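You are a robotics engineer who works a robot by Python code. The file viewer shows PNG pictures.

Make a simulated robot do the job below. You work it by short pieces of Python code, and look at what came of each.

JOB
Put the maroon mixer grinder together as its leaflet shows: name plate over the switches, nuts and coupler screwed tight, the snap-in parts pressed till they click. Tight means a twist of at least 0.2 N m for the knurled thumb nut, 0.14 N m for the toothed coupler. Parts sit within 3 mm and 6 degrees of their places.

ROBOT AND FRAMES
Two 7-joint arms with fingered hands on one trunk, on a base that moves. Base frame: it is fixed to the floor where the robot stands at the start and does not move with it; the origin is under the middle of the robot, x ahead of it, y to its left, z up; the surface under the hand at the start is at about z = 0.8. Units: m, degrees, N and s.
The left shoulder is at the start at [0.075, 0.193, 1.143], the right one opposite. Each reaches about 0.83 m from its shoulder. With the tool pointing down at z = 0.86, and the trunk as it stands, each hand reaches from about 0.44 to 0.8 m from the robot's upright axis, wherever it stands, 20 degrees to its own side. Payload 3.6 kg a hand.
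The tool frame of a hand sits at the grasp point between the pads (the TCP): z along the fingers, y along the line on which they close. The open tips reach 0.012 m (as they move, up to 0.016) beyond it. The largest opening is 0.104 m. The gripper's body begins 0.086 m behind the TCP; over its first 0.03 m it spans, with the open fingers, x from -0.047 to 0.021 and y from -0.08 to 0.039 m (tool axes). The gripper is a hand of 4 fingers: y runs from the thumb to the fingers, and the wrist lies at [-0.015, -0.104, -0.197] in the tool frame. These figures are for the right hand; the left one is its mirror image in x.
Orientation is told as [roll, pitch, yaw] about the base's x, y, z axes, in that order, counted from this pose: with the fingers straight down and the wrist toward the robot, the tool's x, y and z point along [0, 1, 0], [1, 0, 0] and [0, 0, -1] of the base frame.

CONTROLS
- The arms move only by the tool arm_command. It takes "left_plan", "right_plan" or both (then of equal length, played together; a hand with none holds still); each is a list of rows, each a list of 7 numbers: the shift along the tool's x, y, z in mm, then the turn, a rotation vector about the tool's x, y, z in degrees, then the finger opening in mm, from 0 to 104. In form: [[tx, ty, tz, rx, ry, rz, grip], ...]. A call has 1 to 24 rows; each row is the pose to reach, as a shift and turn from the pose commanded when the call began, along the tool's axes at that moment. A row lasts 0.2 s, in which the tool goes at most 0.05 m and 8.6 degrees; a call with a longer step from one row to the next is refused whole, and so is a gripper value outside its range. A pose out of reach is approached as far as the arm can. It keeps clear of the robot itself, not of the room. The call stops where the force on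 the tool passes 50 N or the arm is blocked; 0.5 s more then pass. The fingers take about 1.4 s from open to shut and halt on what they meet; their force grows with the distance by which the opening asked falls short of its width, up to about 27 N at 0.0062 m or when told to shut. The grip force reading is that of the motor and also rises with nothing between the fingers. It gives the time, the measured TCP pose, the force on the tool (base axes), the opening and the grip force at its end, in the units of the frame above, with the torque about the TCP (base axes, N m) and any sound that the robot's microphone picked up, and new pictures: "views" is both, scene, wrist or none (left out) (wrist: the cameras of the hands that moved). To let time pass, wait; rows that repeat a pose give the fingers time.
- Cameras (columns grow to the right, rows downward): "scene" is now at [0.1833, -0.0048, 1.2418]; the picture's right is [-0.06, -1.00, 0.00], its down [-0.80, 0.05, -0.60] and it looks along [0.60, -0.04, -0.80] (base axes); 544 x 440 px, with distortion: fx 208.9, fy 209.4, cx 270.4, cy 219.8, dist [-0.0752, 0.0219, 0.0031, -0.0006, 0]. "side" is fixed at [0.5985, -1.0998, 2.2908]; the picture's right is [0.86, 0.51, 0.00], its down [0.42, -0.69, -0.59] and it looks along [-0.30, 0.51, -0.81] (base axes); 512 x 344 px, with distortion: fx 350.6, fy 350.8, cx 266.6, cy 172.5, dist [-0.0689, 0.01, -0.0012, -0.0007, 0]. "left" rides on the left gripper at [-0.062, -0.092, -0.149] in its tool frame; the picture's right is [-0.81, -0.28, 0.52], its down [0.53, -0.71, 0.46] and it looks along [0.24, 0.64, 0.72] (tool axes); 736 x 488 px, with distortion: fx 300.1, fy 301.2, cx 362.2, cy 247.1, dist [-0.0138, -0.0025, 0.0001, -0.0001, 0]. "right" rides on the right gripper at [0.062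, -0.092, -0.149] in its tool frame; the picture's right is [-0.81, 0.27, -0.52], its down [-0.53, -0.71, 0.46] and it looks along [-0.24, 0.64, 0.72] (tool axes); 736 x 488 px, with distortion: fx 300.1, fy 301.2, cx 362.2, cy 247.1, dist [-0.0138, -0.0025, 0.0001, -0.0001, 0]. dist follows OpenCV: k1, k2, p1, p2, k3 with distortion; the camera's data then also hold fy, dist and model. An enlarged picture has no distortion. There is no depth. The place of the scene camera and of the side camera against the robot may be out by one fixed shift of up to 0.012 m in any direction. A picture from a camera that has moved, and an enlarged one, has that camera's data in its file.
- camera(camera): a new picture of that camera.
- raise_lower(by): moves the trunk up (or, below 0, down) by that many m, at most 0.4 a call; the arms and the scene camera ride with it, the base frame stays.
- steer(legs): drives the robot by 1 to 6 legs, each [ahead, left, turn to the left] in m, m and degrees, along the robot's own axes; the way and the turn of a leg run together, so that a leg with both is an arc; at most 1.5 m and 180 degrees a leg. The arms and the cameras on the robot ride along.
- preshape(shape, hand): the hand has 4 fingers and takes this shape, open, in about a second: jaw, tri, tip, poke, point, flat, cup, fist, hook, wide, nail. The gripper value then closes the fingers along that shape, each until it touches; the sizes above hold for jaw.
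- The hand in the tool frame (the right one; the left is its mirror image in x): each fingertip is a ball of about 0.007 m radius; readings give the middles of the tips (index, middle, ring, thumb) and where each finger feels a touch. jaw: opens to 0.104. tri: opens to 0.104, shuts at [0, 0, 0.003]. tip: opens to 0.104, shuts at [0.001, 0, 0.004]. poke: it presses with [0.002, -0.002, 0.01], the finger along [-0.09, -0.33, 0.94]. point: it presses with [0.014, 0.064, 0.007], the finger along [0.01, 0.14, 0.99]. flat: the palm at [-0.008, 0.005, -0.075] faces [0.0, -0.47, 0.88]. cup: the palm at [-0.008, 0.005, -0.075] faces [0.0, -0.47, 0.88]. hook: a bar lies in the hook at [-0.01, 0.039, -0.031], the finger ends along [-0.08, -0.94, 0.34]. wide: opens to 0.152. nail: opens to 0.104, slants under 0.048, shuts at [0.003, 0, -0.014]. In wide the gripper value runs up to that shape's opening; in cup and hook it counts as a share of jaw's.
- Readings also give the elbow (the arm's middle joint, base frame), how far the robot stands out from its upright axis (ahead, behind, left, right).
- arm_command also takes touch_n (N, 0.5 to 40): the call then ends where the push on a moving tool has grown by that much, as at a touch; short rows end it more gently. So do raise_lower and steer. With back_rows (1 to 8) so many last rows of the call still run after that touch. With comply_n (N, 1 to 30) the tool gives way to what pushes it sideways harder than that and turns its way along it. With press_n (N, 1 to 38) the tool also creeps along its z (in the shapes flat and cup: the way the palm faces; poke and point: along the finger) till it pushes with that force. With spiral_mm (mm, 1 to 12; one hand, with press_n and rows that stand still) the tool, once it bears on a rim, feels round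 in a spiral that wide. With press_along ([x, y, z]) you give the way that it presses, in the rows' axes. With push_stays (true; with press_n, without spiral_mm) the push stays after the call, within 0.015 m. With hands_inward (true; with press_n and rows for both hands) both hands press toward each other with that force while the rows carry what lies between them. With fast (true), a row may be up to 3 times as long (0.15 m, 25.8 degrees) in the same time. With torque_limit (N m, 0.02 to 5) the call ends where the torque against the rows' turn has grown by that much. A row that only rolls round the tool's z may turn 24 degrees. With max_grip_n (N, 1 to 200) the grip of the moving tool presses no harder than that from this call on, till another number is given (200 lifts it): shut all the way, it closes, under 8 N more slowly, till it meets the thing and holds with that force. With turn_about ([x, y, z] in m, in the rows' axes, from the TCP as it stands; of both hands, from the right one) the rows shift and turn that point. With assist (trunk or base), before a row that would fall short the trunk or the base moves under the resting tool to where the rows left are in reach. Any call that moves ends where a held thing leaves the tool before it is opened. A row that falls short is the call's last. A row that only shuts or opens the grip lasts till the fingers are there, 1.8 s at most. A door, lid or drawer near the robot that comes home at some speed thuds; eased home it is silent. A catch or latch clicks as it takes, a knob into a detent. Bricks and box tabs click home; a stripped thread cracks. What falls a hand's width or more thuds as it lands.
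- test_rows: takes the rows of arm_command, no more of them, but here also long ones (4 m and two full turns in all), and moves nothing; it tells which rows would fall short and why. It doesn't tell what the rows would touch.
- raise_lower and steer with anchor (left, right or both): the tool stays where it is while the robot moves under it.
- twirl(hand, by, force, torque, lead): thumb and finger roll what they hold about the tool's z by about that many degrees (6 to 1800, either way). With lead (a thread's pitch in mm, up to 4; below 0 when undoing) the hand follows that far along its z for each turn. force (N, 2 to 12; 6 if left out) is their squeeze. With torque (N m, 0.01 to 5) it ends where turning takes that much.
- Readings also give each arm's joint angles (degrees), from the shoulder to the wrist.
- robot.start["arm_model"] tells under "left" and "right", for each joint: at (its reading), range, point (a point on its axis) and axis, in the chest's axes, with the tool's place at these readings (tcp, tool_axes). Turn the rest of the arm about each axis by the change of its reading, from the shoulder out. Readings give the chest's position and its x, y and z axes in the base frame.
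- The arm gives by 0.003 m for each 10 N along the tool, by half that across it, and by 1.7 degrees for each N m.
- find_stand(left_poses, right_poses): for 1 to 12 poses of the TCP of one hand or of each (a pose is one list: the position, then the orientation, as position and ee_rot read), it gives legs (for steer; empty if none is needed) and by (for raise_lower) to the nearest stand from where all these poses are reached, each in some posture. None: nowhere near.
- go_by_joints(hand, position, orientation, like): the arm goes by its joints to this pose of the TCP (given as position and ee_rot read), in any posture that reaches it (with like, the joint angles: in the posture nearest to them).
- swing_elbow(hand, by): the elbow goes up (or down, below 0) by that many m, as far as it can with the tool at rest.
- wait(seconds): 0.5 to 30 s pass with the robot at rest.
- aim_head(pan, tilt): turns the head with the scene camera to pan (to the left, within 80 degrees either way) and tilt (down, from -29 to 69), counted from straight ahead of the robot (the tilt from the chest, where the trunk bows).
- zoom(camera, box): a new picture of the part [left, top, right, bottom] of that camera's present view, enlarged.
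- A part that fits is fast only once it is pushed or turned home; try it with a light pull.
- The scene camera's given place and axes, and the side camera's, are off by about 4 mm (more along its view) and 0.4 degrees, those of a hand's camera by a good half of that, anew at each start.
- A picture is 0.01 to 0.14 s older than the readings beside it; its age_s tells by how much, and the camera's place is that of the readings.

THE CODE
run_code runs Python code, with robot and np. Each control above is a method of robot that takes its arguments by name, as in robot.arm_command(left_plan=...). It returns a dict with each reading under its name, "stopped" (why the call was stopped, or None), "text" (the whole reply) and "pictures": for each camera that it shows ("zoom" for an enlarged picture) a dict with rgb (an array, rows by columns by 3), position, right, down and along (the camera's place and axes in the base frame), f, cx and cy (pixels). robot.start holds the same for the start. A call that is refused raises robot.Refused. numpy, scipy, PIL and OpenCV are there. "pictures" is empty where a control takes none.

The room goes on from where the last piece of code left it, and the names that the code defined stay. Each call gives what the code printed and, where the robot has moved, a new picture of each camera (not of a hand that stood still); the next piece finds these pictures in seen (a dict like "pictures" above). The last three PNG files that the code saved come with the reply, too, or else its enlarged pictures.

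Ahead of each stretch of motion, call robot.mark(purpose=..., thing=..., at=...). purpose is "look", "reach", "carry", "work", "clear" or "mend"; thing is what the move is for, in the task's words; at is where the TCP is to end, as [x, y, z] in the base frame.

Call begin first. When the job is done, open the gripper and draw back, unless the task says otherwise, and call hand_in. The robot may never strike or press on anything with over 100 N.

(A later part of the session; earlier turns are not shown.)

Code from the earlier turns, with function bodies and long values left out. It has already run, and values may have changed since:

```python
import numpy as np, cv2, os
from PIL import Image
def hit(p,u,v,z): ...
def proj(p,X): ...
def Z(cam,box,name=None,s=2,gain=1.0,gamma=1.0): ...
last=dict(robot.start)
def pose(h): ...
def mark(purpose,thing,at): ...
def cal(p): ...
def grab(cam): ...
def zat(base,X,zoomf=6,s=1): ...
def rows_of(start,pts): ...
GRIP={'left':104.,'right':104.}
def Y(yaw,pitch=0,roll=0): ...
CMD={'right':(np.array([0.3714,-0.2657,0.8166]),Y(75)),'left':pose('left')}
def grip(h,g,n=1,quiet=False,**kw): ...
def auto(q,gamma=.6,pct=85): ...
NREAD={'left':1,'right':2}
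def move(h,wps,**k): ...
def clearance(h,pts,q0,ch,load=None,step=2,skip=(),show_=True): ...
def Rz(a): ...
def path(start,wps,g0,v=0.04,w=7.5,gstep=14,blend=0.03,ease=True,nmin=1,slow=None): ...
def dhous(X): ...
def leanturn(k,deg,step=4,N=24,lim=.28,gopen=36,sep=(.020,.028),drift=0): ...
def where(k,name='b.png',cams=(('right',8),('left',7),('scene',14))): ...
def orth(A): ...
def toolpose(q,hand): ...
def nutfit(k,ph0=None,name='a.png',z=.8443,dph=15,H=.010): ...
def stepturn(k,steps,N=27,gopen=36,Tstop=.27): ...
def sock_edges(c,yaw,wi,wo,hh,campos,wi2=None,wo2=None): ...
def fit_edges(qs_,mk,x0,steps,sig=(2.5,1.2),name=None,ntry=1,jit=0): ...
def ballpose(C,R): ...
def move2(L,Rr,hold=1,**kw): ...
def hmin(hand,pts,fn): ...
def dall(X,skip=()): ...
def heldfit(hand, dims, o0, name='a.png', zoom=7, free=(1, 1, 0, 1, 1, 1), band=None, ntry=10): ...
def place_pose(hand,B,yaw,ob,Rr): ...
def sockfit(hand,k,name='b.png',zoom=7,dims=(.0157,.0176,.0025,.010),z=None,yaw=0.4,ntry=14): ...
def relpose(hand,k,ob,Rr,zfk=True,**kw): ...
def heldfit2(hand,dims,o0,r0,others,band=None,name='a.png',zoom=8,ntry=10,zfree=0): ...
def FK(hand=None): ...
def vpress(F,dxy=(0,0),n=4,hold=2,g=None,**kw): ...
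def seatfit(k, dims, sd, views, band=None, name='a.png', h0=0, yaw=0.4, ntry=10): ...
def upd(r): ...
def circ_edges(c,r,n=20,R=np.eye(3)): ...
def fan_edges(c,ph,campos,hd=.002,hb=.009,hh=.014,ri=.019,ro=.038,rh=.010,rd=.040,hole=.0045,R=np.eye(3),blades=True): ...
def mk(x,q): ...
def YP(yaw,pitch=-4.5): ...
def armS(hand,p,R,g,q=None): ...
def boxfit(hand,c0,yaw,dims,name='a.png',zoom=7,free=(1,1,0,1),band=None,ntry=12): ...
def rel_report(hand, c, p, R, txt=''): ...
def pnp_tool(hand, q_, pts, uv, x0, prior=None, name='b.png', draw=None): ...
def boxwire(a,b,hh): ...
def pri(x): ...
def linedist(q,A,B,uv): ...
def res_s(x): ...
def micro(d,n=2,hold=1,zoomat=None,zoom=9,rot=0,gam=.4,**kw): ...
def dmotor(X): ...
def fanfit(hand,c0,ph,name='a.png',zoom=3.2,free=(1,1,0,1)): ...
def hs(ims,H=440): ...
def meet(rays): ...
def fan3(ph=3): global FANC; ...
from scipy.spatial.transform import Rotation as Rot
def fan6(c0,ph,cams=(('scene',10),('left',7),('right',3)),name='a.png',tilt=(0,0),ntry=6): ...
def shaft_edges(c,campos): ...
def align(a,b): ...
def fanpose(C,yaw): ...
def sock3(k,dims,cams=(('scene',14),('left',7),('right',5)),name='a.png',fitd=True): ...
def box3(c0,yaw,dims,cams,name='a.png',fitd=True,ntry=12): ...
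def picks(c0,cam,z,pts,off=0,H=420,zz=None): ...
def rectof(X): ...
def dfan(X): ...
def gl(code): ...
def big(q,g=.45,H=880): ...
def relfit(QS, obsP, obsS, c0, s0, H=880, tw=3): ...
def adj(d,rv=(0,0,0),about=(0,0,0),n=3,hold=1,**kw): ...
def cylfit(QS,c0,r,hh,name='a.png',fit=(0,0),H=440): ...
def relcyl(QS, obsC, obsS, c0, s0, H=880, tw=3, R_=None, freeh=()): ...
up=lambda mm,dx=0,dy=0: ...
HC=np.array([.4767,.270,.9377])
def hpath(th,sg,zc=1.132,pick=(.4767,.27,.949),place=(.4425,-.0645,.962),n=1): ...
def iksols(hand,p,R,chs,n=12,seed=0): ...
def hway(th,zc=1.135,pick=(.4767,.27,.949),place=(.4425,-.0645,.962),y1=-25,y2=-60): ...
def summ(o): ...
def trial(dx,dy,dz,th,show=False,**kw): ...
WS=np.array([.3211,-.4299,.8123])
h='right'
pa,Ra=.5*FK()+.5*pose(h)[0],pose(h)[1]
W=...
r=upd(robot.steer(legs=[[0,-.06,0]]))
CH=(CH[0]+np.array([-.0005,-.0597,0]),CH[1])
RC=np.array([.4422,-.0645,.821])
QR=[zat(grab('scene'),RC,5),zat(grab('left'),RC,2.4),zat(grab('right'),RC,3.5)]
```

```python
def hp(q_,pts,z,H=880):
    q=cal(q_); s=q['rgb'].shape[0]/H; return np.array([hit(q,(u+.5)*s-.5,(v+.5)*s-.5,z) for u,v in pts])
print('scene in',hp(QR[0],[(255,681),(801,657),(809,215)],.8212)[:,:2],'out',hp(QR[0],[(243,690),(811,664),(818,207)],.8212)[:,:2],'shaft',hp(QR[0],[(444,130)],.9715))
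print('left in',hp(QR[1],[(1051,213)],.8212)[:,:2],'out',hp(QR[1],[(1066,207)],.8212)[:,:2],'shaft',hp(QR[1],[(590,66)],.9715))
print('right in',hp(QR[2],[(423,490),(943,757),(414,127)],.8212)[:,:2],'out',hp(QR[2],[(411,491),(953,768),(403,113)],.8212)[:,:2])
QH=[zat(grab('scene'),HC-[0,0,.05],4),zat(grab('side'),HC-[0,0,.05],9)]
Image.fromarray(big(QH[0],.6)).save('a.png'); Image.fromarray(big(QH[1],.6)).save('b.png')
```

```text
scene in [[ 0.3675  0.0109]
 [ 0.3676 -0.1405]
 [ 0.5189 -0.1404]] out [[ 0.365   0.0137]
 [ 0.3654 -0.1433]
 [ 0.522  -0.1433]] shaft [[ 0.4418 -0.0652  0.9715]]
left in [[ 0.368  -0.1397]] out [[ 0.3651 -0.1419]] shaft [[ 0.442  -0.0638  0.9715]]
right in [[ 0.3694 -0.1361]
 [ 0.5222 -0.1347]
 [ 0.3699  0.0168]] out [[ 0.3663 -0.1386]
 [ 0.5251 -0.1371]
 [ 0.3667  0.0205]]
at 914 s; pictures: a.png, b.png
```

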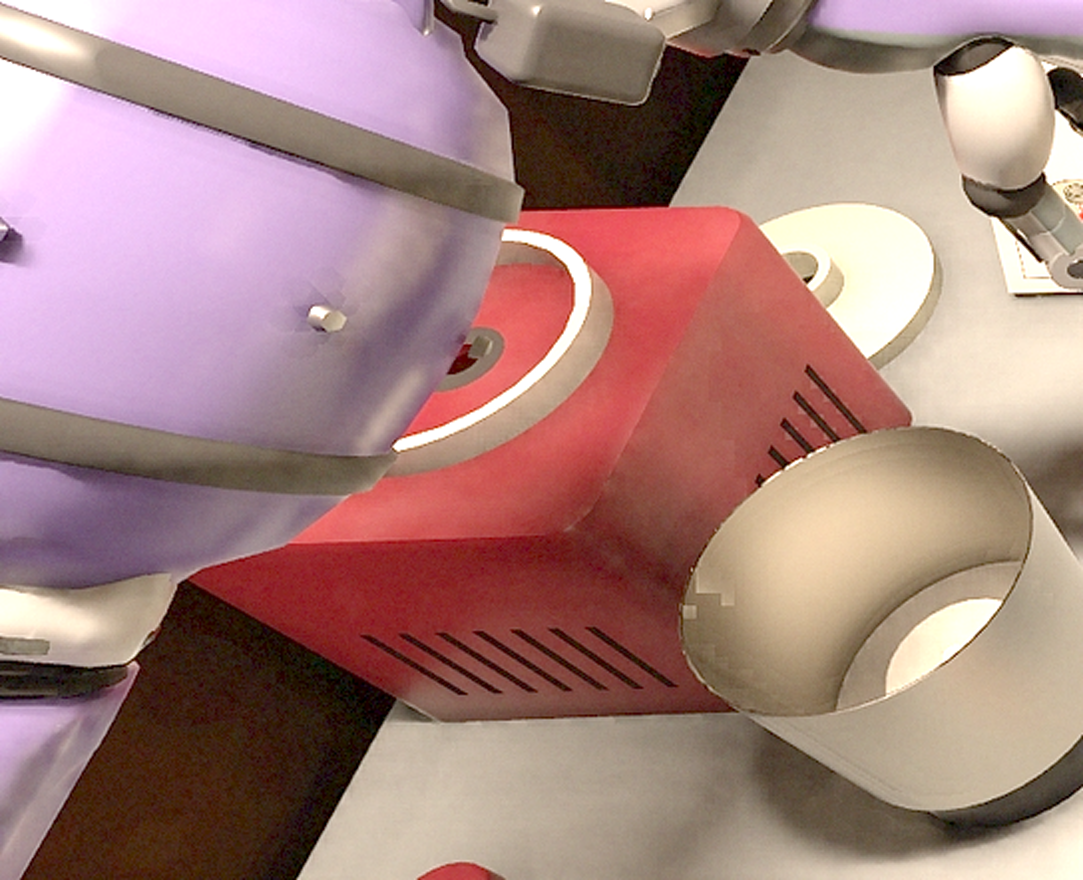

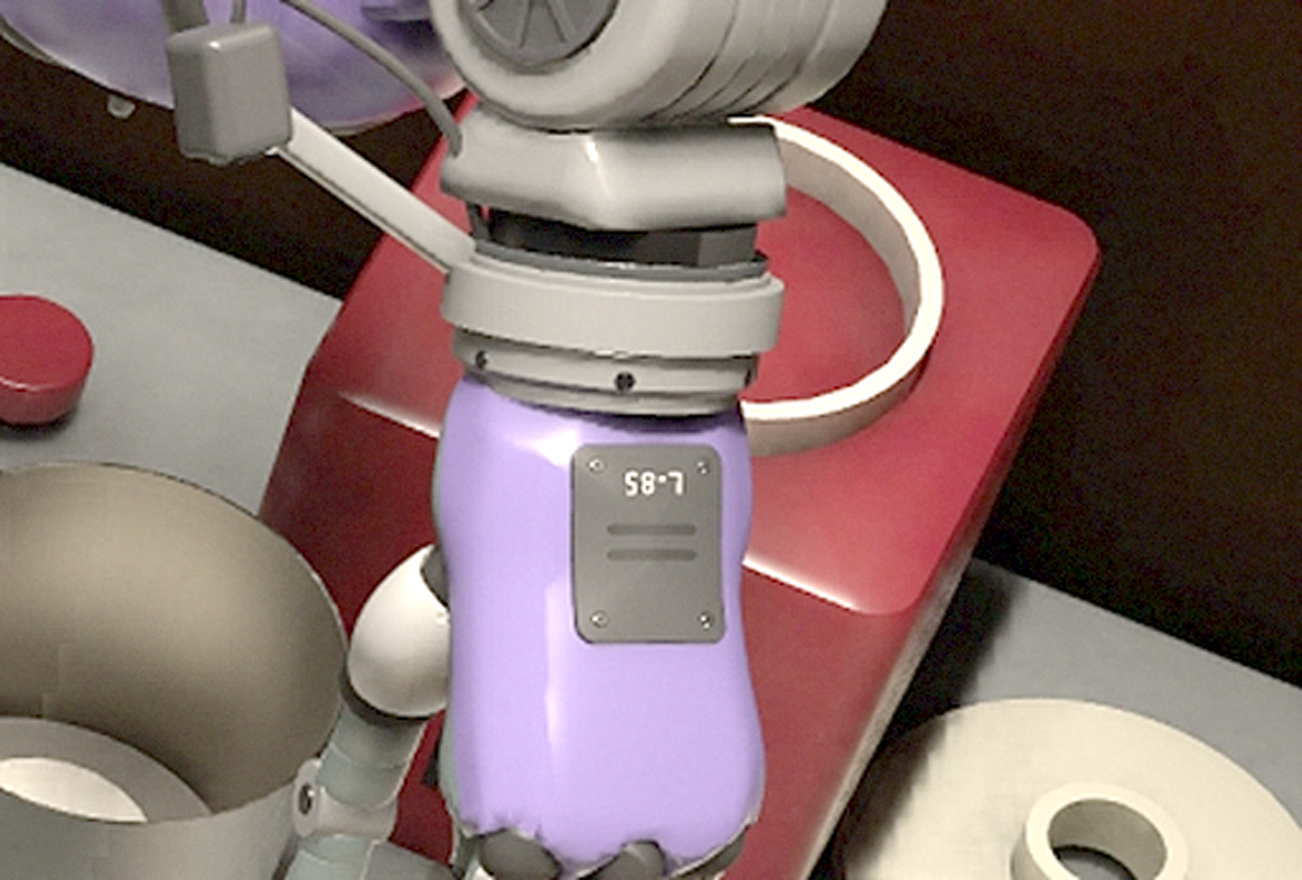

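```python
for z in (.9377,.936):
    print(z,'near',hp(QH[0],[(290,544),(555,535)],z)[:,:2],'far',hp(QH[0],[(525,211),(712,207)],z)[:,:2],'right',hp(QH[0],[(733,230),(606,484)],z)[:,:2])
print('bottom near',hp(QH[0],[(440,722),(735,711)],.8045)[:,:2],'bottom far right corner',hp(QH[0],[(911,420)],.8045))
print('side: +y edge',hp(QH[1],[(800,119),(1060,207)],.9377)[:,:2],'+x edge',hp(QH[1],[(1096,270),(925,590)],.9377)[:,:2],'-y edge',hp(QH[1],[(350,401),(850,609)],.9377)[:,:2],'-x',hp(QH[1],[(335,320),(440,155)],.9377)[:,:2])
print('ring scene',hp(QH[0],[(505,229),(575,252),(591,300),(570,355),(500,411),(400,452)],.951)[:,:2])
def circfit(X):
    A=np.column_stack([2*X[:,:2],np.ones(len(X))]); s=np.linalg.lstsq(A,(X[:,:2]**2).sum(1),rcond=None)[0]; return np.round(s[:2],4),round(float(np.sqrt(s[2]+s[0]**2+s[1]**2)),4)
print(circfit(hp(QH[0],[(505,229),(575,252),(591,300),(570,355),(500,411),(400,452)],.951)), circfit(hp(QH[1],[(740,118),(850,156),(925,230),(943,300),(915,365),(840,413),(750,421)],.951)))
```

```text
0.9377 near [[0.4031 0.2868]
 [0.4027 0.2036]] far [[0.5475 0.2791]
 [0.5465 0.2093]] right [[0.5343 0.1968]
 [0.4217 0.1956]]
0.936 near [[0.4041 0.2887]
 [0.4037 0.2051]] far [[0.5492 0.2809]
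 [0.5482 0.2109]] right [[0.5359 0.1984]
 [0.4229 0.1971]]
bottom near [[0.4023 0.3332]
 [0.4018 0.2201]] bottom far right corner [[0.5395 0.1946 0.8045]]
side: +y edge [[0.475  0.3359]
 [0.5373 0.3401]] +x edge [[0.5511 0.325 ]
 [0.5496 0.2095]] -y edge [[0.4164 0.1963]
 [0.5369 0.1954]] -x [[0.404  0.2183]
 [0.4058 0.2807]]
ring scene [[0.5259 0.2675]
 [0.5135 0.2373]
 [0.4906 0.2217]
 [0.4662 0.2182]
 [0.4435 0.2309]
 [0.4283 0.2555]]
(array([0.4758, 0.2682]), 0.0495) (array([0.4782, 0.2689]), 0.0485)
at 914 s; pictures: none, as the robot has not moved
```

```python
h='left'; HC=np.array([.4765,.2687,.9377]); TH=45
mark('reach','housing',[HC[0],HC[1],.949])
r=upd(robot.preshape(shape='wide',hand=h)); GRIP[h]=152; print(r['left_fingertips'],r['left_width'],r['time_s'])
pL,RL=CMD[h]; qL=np.array(last['left_joint angles'])
WA=[(np.array([.485,.13,1.005]),Y(-10),124),(np.array([HC[0],HC[1]-.01,1.0]),Y(TH),120),(np.array([HC[0],HC[1],.978]),Y(TH),120)]
A=path(CMD[h],WA,152,v=.04,blend=.03); o=clearance(h,A,qL,CH,step=2)
full=[A[len(A)//2],A[-1],(np.array([HC[0],HC[1],.949]),Y(TH),120)]+hway(TH,pick=(HC[0],HC[1],.949),place=(.4432,-.0648,.962))
print(robot.test_rows(left_plan=rows_of(CMD[h],full))['text'])
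```

```text
[[-0.0047, 0.0803, -0.0131], [0.011, 0.081, -0.0116], [0.0279, 0.079, -0.0135], [0.0017, -0.0819, -0.0134]] 0.1492 914.7
0 [0.485 0.016 0.978] [ 49  40 -18 101  70 -84 -16] e0 m31 elb [0.19 0.21 1.06] jar/tip 41
2 [0.485 0.058 0.988] [ 44  45 -14 107  64 -81  -5] e0 m34 elb [0.17 0.23 1.07] jar/tip 52
4 [0.485 0.1   0.998] [ 40  49 -10 112  56 -81   7] e0 m32 elb [0.15 0.25 1.08] wall/elbow 59
6 [0.484 0.139 1.004] [ 36  51  -7 115  48 -82  18] e0 m29 elb [0.13 0.26 1.08] wall/elbow 50
8 [0.482 0.171 1.003] [ 34  52  -4 115  41 -85  29] e0 m29 elb [0.13 0.26 1.08] wall/elbow 48
10 [0.48  0.203 1.002] [ 34  51  -3 114  34 -89  38] e0 m26 elb [0.13 0.26 1.08] housing/tip 45
12 [0.478 0.235 1.001] [ 35  50  -2 112  28 -94  47] e0 m21 elb [0.13 0.26 1.08] housing/tip 39
14 [0.477 0.263 0.99 ] [ 35  50  -2 108  23 -96  53] e0 m19 elb [0.13 0.25 1.07] housing/tip 30
15 [0.476 0.269 0.978] [ 33  50  -2 107  23 -93  52] e0 m22 elb [0.13 0.25 1.07] housing/tip 22
  min: wall/pip@15 33, back/pip@3 302, leaf/tip@1 128, housing/tip@15 22, jar/tip@0 41, table/pip@0 195, motor/tip@0 83, fan/tip@0 59, trunk/@15 194 | margin 18 err 0.0
every row is in reach
left fingertips at the last pose, as now bent (base frame): [[0.383, -0.117, 0.976], [0.393, -0.129, 0.975], [0.407, -0.14, 0.977], [0.502, -0.008, 0.976]]
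at 915 s; pictures: scene, left, side
```

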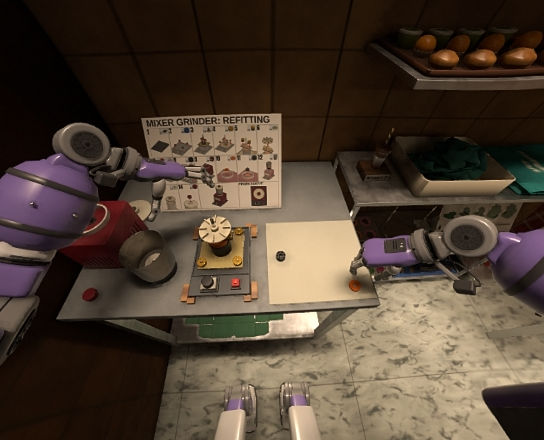

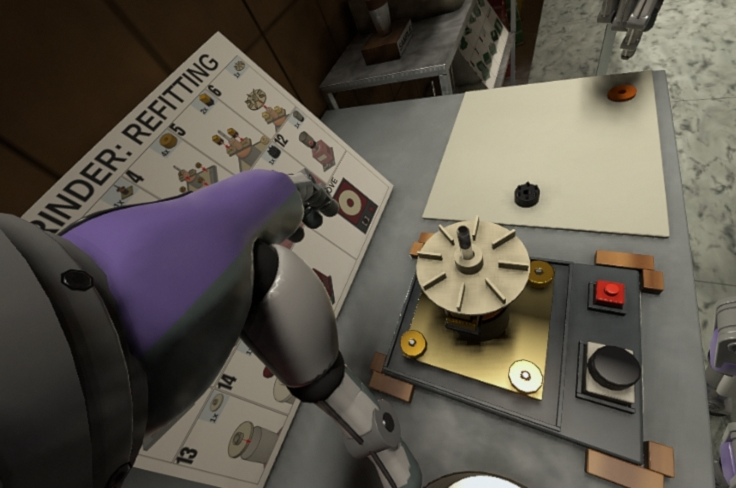

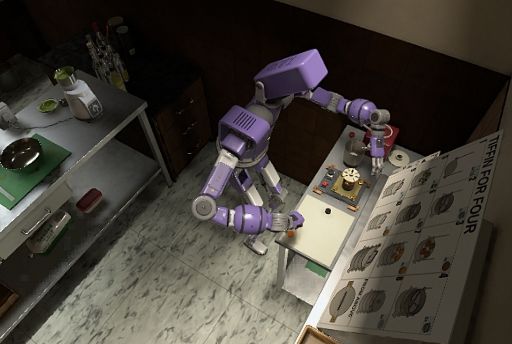

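```python
WA=[(np.array([.485,.13,1.005]),Y(-10),120),(np.array([HC[0],HC[1]-.01,1.0]),Y(TH),114),(np.array([HC[0],HC[1],.972]),Y(TH),114)]
r=move(h,WA,v=.04,blend=.03,hold=1); print(FK(),r['left_fingertips'])
RG=np.array([HC[0],HC[1],.951])
QH=[zat(grab('scene'),RG,5),zat(grab('left'),RG,1.7),zat(grab('side'),RG,12)]
for q_,n_ in zip(QH,('a.png','b.png','c.png')): Image.fromarray(big(q_,.6)).save(n_)
```

```text
t=918.3 stop=None pos=[0.4784, 0.2706, 0.9739] rot=[-0.1, -0.1, 45.1] F=[0.0, 0.5, -1.2] T=[-0.01, 0.0, 0.03] w=0.1125 g=0.1
   q=[32.8, 49.1, -1.9, 106.2, 22.3, -92.3, 52.3] elbow=[0.1245, 0.254, 1.0718]
   > left joints allow a turn about the tool's z of: [150.0, -40.0]
   meas-cmd [1.9 1.9 1.9]
[0.4781 0.2696 0.9718] [[-0.0061, 0.0631, 0.0002], [0.0109, 0.0635, 0.0014], [0.0273, 0.063, -0.0029], [-0.0005, -0.0642, -0.0008]]
at 918 s; pictures: scene, left, side, a.png, b.png, c.png
```

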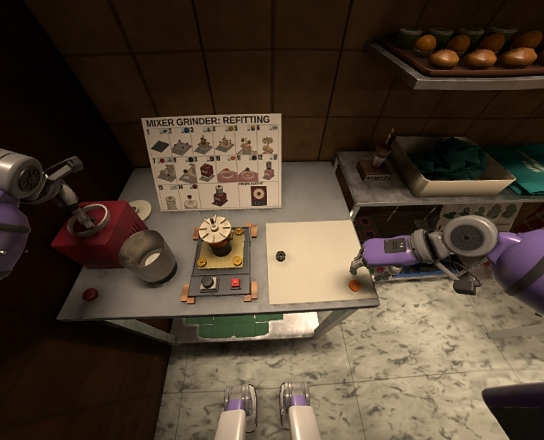

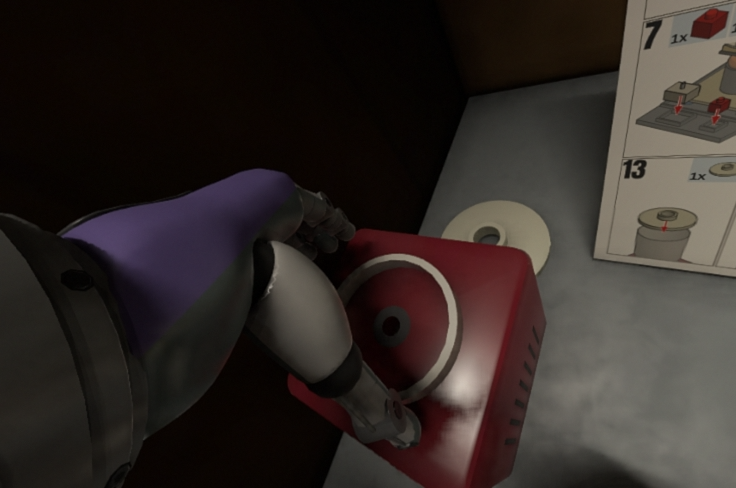

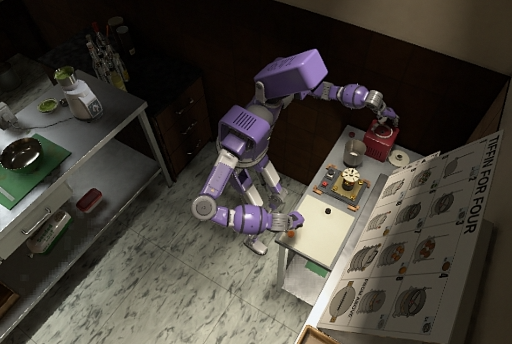

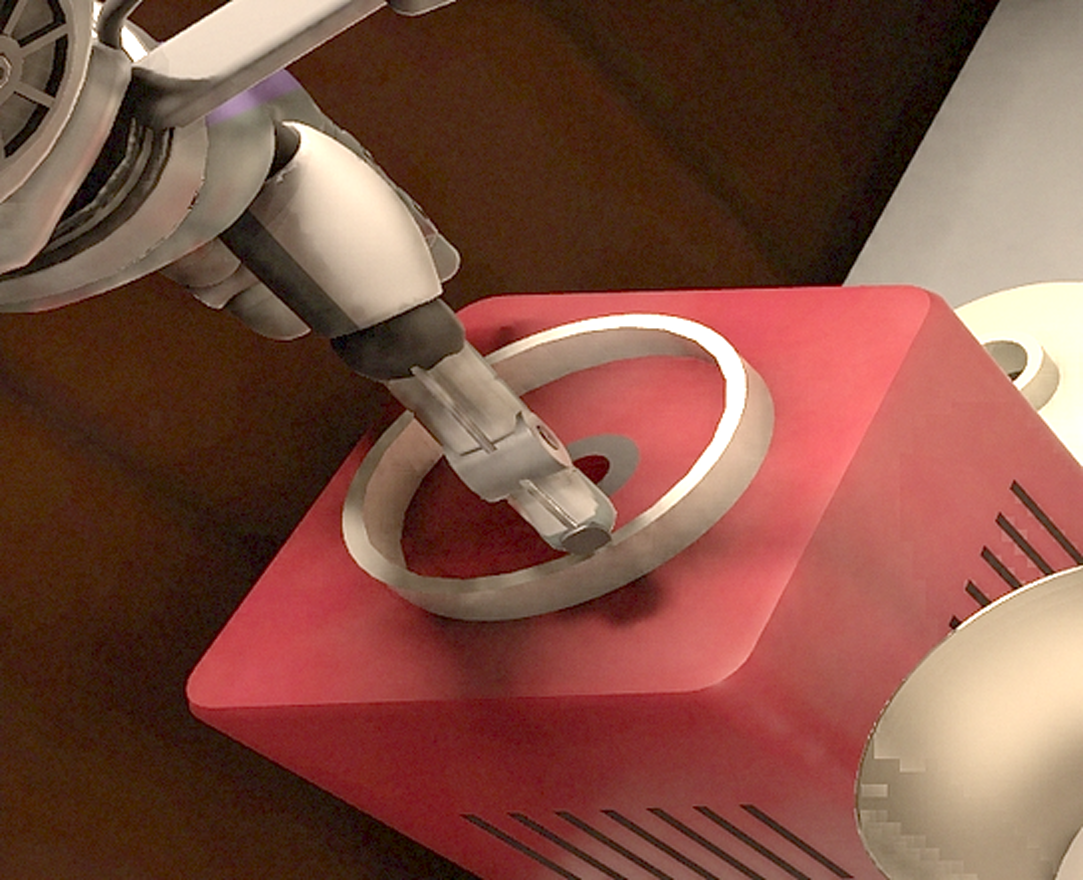

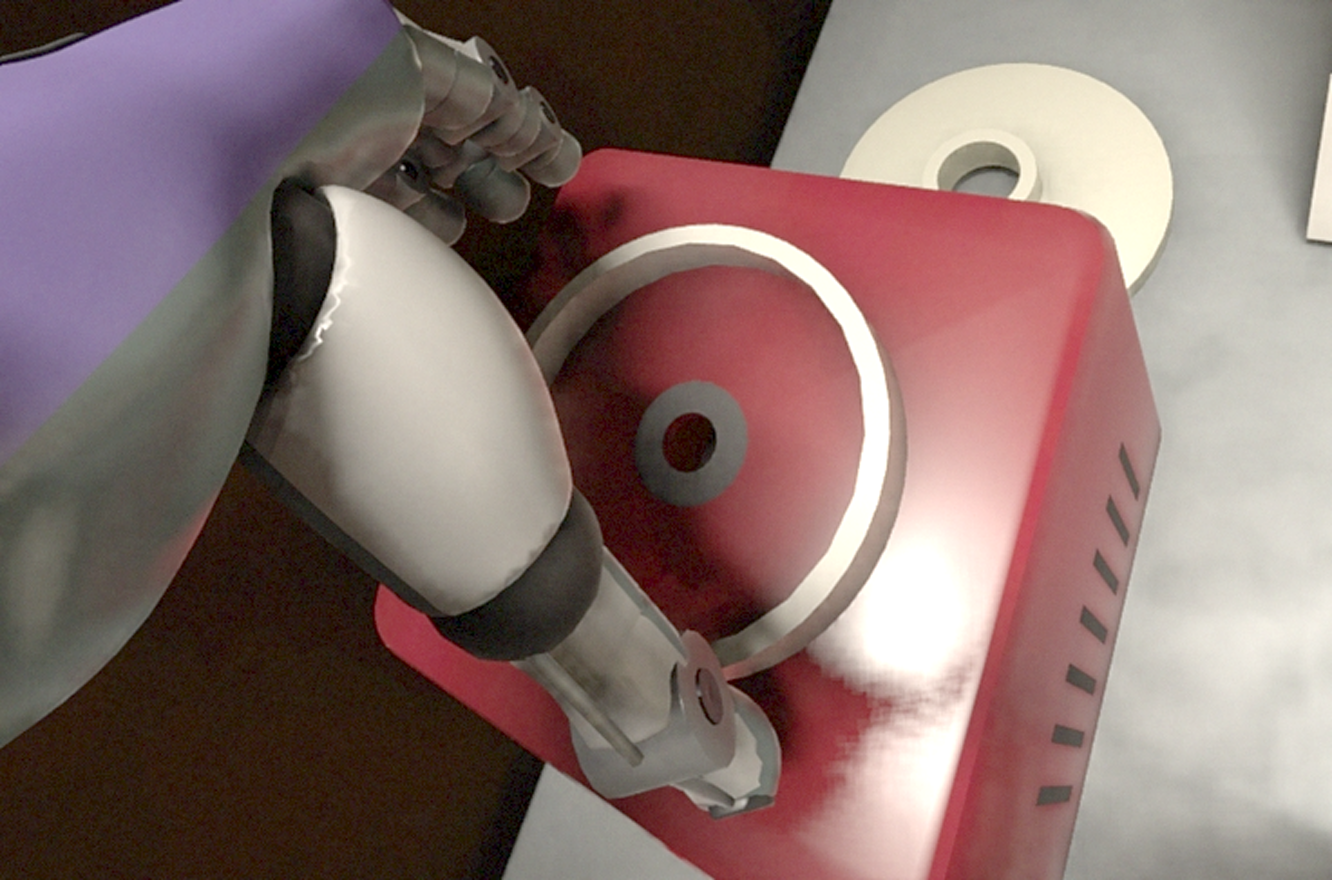

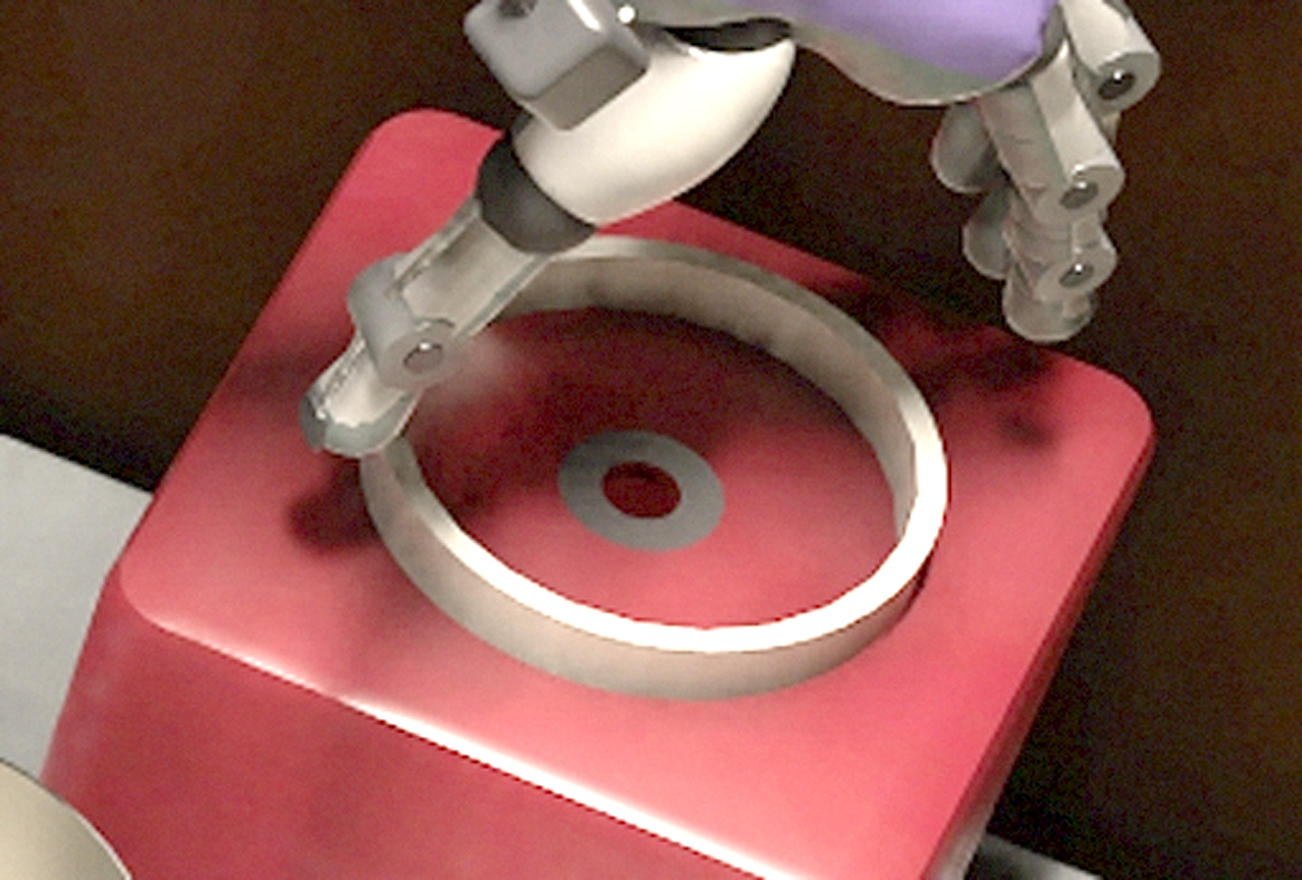

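```python
pp,Rp=toolpose(QH[1],h)
cL=hp(QH[1],[(691,443)],.9377)[0]; print('left',cL,'in tool',np.round(Rp.T@(cL-pp)*1000,1),pp)
print('ring L',circfit(hp(QH[1],[(540,315),(600,258),(700,224),(790,245),(860,310),(888,400),(878,505),(830,590),(770,644)],.951)))
print('side',hp(QH[2],[(641,490)],.9377),'scene ring',circfit(hp(QH[0],[(500,349),(570,322),(640,314),(705,326),(746,380),(735,440),(690,497),(520,583),(440,593),(370,573),(343,515),(365,455)],.951)))
print('left edges: far',hp(QH[1],[(640,151),(1060,206)],.9377)[:,:2],' right',hp(QH[1],[(1095,290),(945,840)],.9377)[:,:2],'near',hp(QH[1],[(395,653),(680,852)],.9377)[:,:2])
now=.5*FK()+.5*pose(h)[0]; rel=cL-pp
tgt=now+rel-Y(TH)@np.array([.005,-.0003,0]); tgt[2]=.949; print(now,tgt)
```

```text
left [0.4782 0.2691 0.9377] in tool [-0.6 -0.2 37.6] [0.4778 0.2697 0.9753]
ring L (array([0.4785, 0.2693]), 0.049)
side [[0.477  0.2699 0.9377]] scene ring (array([0.4765, 0.2686]), 0.0494)
left edges: far [[0.5507 0.3176]
 [0.5492 0.2066]]  right [[0.532  0.1965]
 [0.4311 0.1983]] near [[0.4063 0.3265]
 [0.4065 0.2411]]
[0.4783 0.2701 0.9729] [0.4824 0.2662 0.949 ]
at 918 s; pictures: none, as the robot has not moved
```

```python
CMD[h]=(now,pose(h)[1]); tgt=np.array([.4815,.2665,.9485]); Rh=YP(TH,-.8)
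r=move(h,[(tgt+[0,0,.010],Rh,112),(tgt,Rh,110)],v=.008,touch_n=4,hold=1); print(FK(),r['left_fingertips'])
q_=zat(grab('left'),RG,1.7); Image.fromarray(big(q_,.6)).save('a.png')
if not r['stopped'] or pose(h)[0][2]<.952:
    r=grip(h,0,max_grip_n=200); print([l for l in r['text'].split('\n') if l.startswith(('the','left_touch'))])
    QH=[zat(grab('scene'),RG,5),zat(grab('left'),RG,1.7),zat(grab('side'),RG,12)]
    for q_,n_ in zip(QH,('a.png','b.png','c.png')): Image.fromarray(big(q_,.6)).save(n_)
```

```text
t=920.3 stop=None pos=[0.4811, 0.2655, 0.9495] rot=[0.4, -0.6, 45.0] F=[0.1, -1.3, -0.6] T=[0.0, 0.0, 0.0] w=0.1107 g=0.0
   q=[31.3, 47.4, -3.6, 104.6, 19.4, -89.2, 53.2] elbow=[0.1226, 0.2438, 1.0599]
   > left joints allow a turn about the tool's z of: [150.0, -140.0]
   meas-cmd [-0.4 -1.   1. ]
[0.4804 0.2656 0.9461] [[-0.0056, 0.061, 0.0007], [0.0109, 0.0616, 0.003], [0.027, 0.0631, -0.0021], [-0.0006, -0.0621, 0.0]]
t=921.8 stop=None pos=[0.481, 0.2658, 0.9504] rot=[0.2, -0.8, 44.9] F=[1.0, -0.4, 3.2] T=[0.0, -0.04, -0.03] w=0.0937 g=27.2
   q=[31.3, 47.4, -3.5, 104.8, 19.3, -89.1, 53.3] elbow=[0.1192, 0.2457, 1.0643]
   > left_touch: [[-0.0053, 0.0475, 0.0024], [0.0111, 0.0486, 0.0037], [0.025, 0.0453, 0.0024], [-0.0006, -0.048, 0.0012]]
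   > left joints allow a turn about the tool's z of: [150.0, -140.0]
   tips [[-0.0056, 0.052, 0.0054], [0.0112, 0.0526, 0.0039], [0.0276, 0.0483, 0.0008], [-0.0015, -0.0521, 0.0028]]
['left_touch: [[-0.0053, 0.0475, 0.0024], [0.0111, 0.0486, 0.0037], [0.025, 0.0453, 0.0024], [-0.0006, -0.048, 0.0012]]']
at 922 s; pictures: scene, left, side, a.png, b.png, c.png
```

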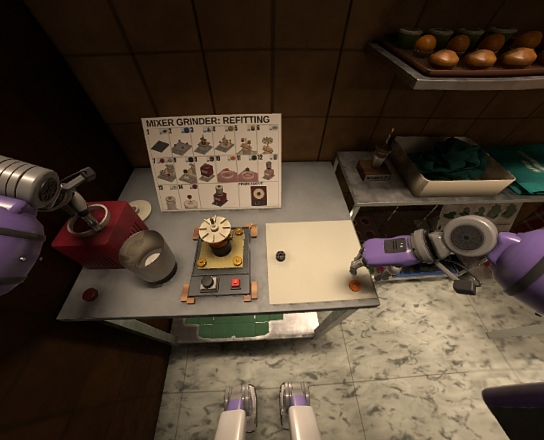

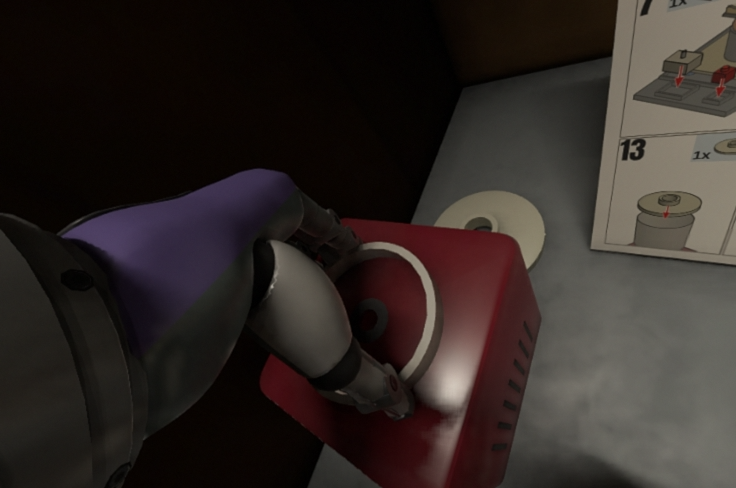

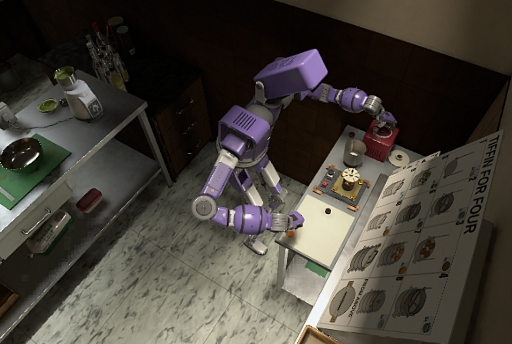

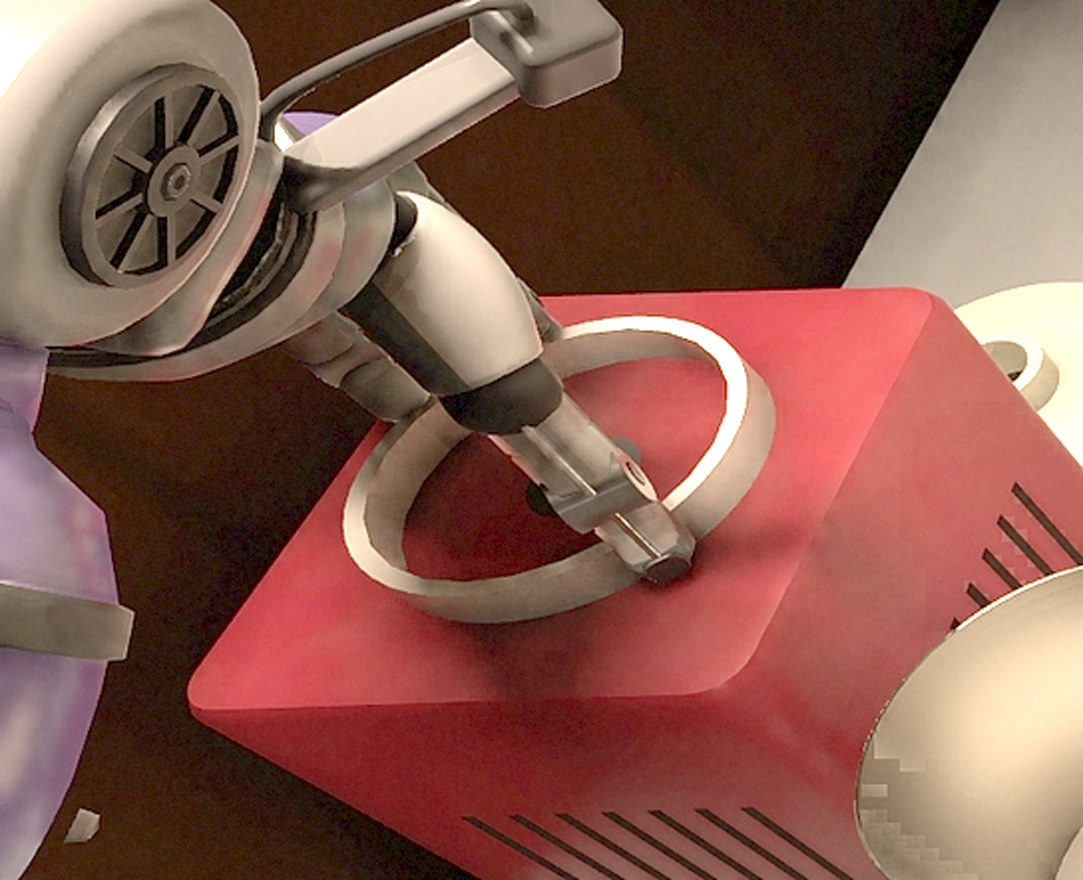

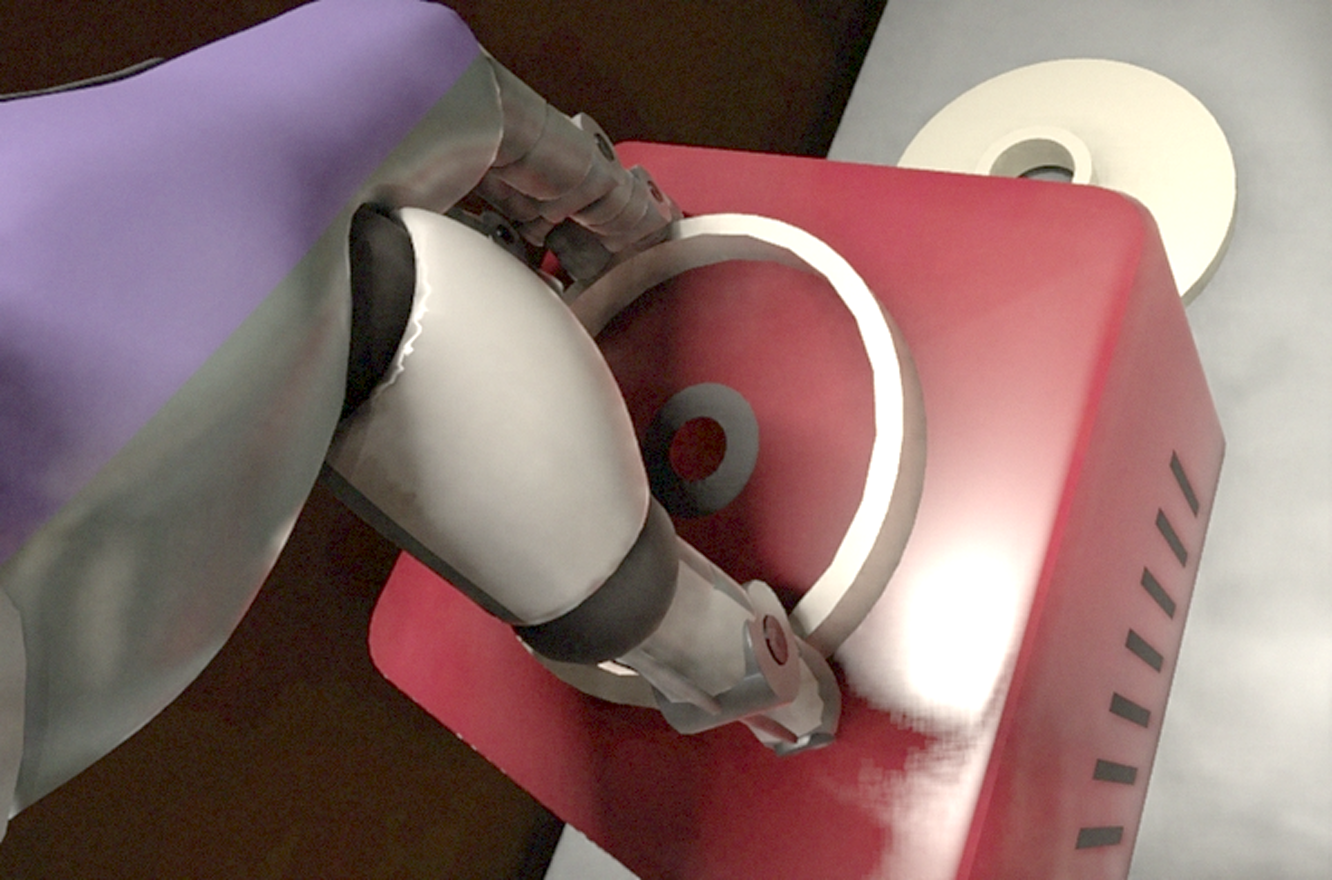

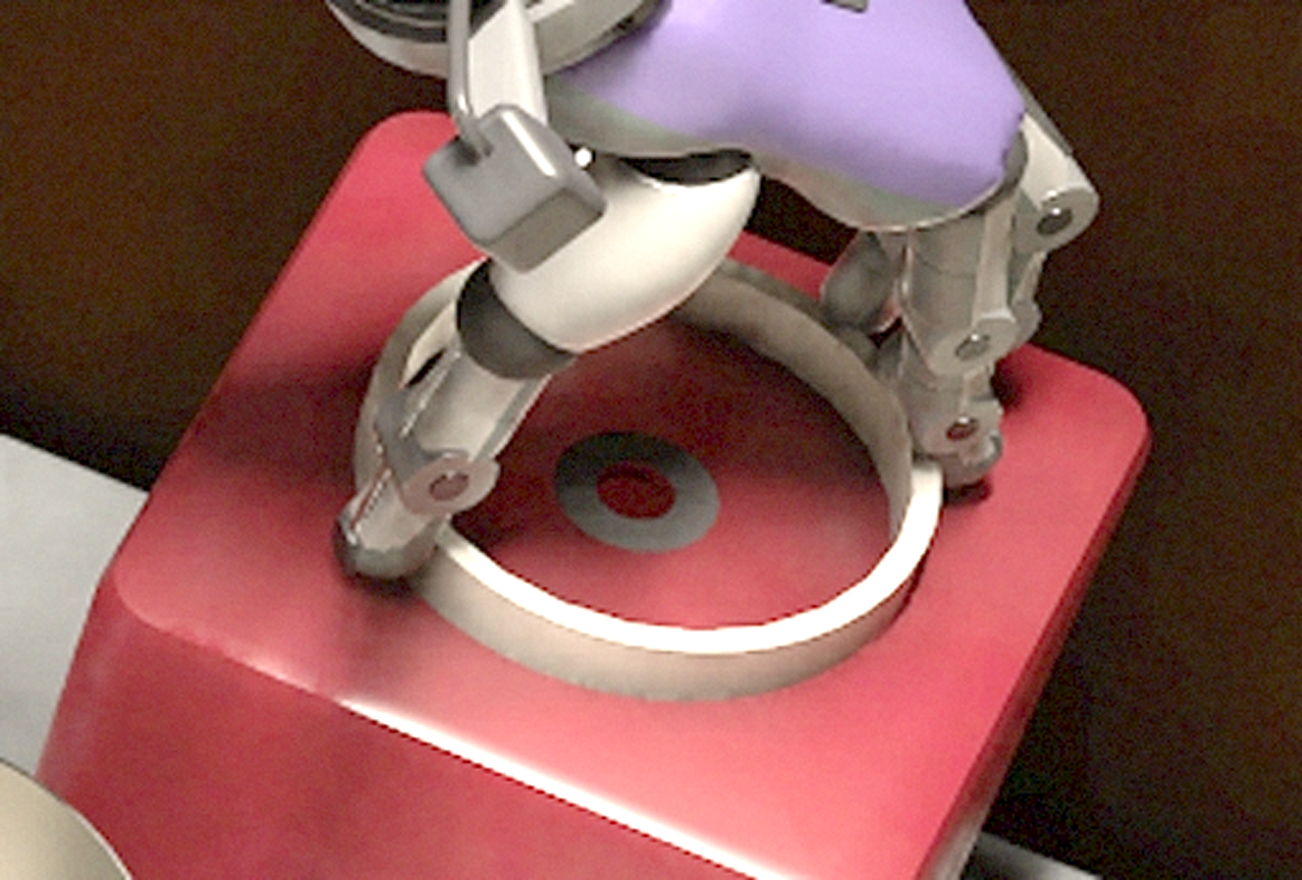

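```python
BOXL=[260,215,560,414]
def hcam(name=None):
    q_=Z('left',BOXL); q_['cam']='left'; q=cal(q_); p,R=toolpose(q_,'left'); global HFX
    def mk(x,q):
        c=p+R@(x[:3]/1000); Rr=R@Rot.from_rotvec(np.radians([x[3],x[4],0])).as_matrix()@np.diag([1,-1,-1.])@Rz(x[5]); up=Rr[:,2]
        a=np.radians(np.linspace(-170,20,16)); E=[]
        E.append(circ_edges(c,.007,10,Rr)); E.append(circ_edges(c,.0148,14,Rr))
        for r_,z_ in ((.049,.0133),(.0448,.0133)): E.append(circ_edges(c+up*z_,r_,28,Rr))
        sq=lambda u,v,z: c+Rr@np.array([u,v,z])
        for u0,v0,u1,v1 in ((.073,-.06,.073,.06),(-.073,-.06,-.073,.06),(-.06,.073,.06,.073),(-.06,-.073,.06,-.073)):
            t=np.linspace(0,1,7); Pn=np.array([sq(u0+(u1-u0)*s,v0+(v1-v0)*s,0) for s in t]); E.append(np.stack([Pn[:-1],Pn[1:]],1))
        return np.vstack(E)
    x,s,_=fit_edges([q],mk,HFX,[.7,.7,.7,.7,.7,.7],sig=(4,2,1.2),ntry=6,jit=1,name=name); HFX=x; print('housing in tool',np.round(x,2),round(s,2)); return x,q_
HFX=np.array([4.3,0,12.5,.8,0,45.])
x0_,qref=hcam('b.png')
mark('carry','housing',[.4432,-.0648,.962])
CMD[h]=(.5*FK()+.5*pose(h)[0],pose(h)[1])
r=adj((0,0,17),n=4,hold=3)
print([l for l in r['text'].split('\n') if l.startswith(('the','left_touch','left_mean','left_ft'))],r['left_fingertips'])
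x1_,q1=hcam('a.png')
Image.fromarray(np.dstack([auto(cal(qref))[:,:,1],auto(cal(q1))[:,:,1],auto(cal(q1))[:,:,1]])).save('c.png')
```

```text
housing in tool [ 4.53 -0.21 13.02  1.69  1.56 44.76] 1.64
t 923.3 stop  moved [-1.7  0.3 14.9] fk [0.4796 0.2657 0.9627] rot [0.2, -0.8, 44.9] F [-0.4, 1.2, -3.1] w 0.0937 27.0
['left_mean force: [0.46, 0.21, -3.05]', 'left_ft_torque: [-0.02, -0.05, 0.02]', 'left_touch: [[-0.0064, 0.0468, 0.0031], [0.0103, 0.0478, 0.0041], [0.0243, 0.0449, 0.002], [-0.0001, -0.0477, 0.0006]]'] [[-0.0056, 0.052, 0.0054], [0.0112, 0.0526, 0.0039], [0.0276, 0.0483, 0.0008], [-0.0005, -0.0524, 0.0029]]
housing in tool [ 4.98 -0.24 13.48  1.52  2.58 44.69] 1.69
at 923 s; pictures: scene, left, side, b.png, a.png, c.png
```

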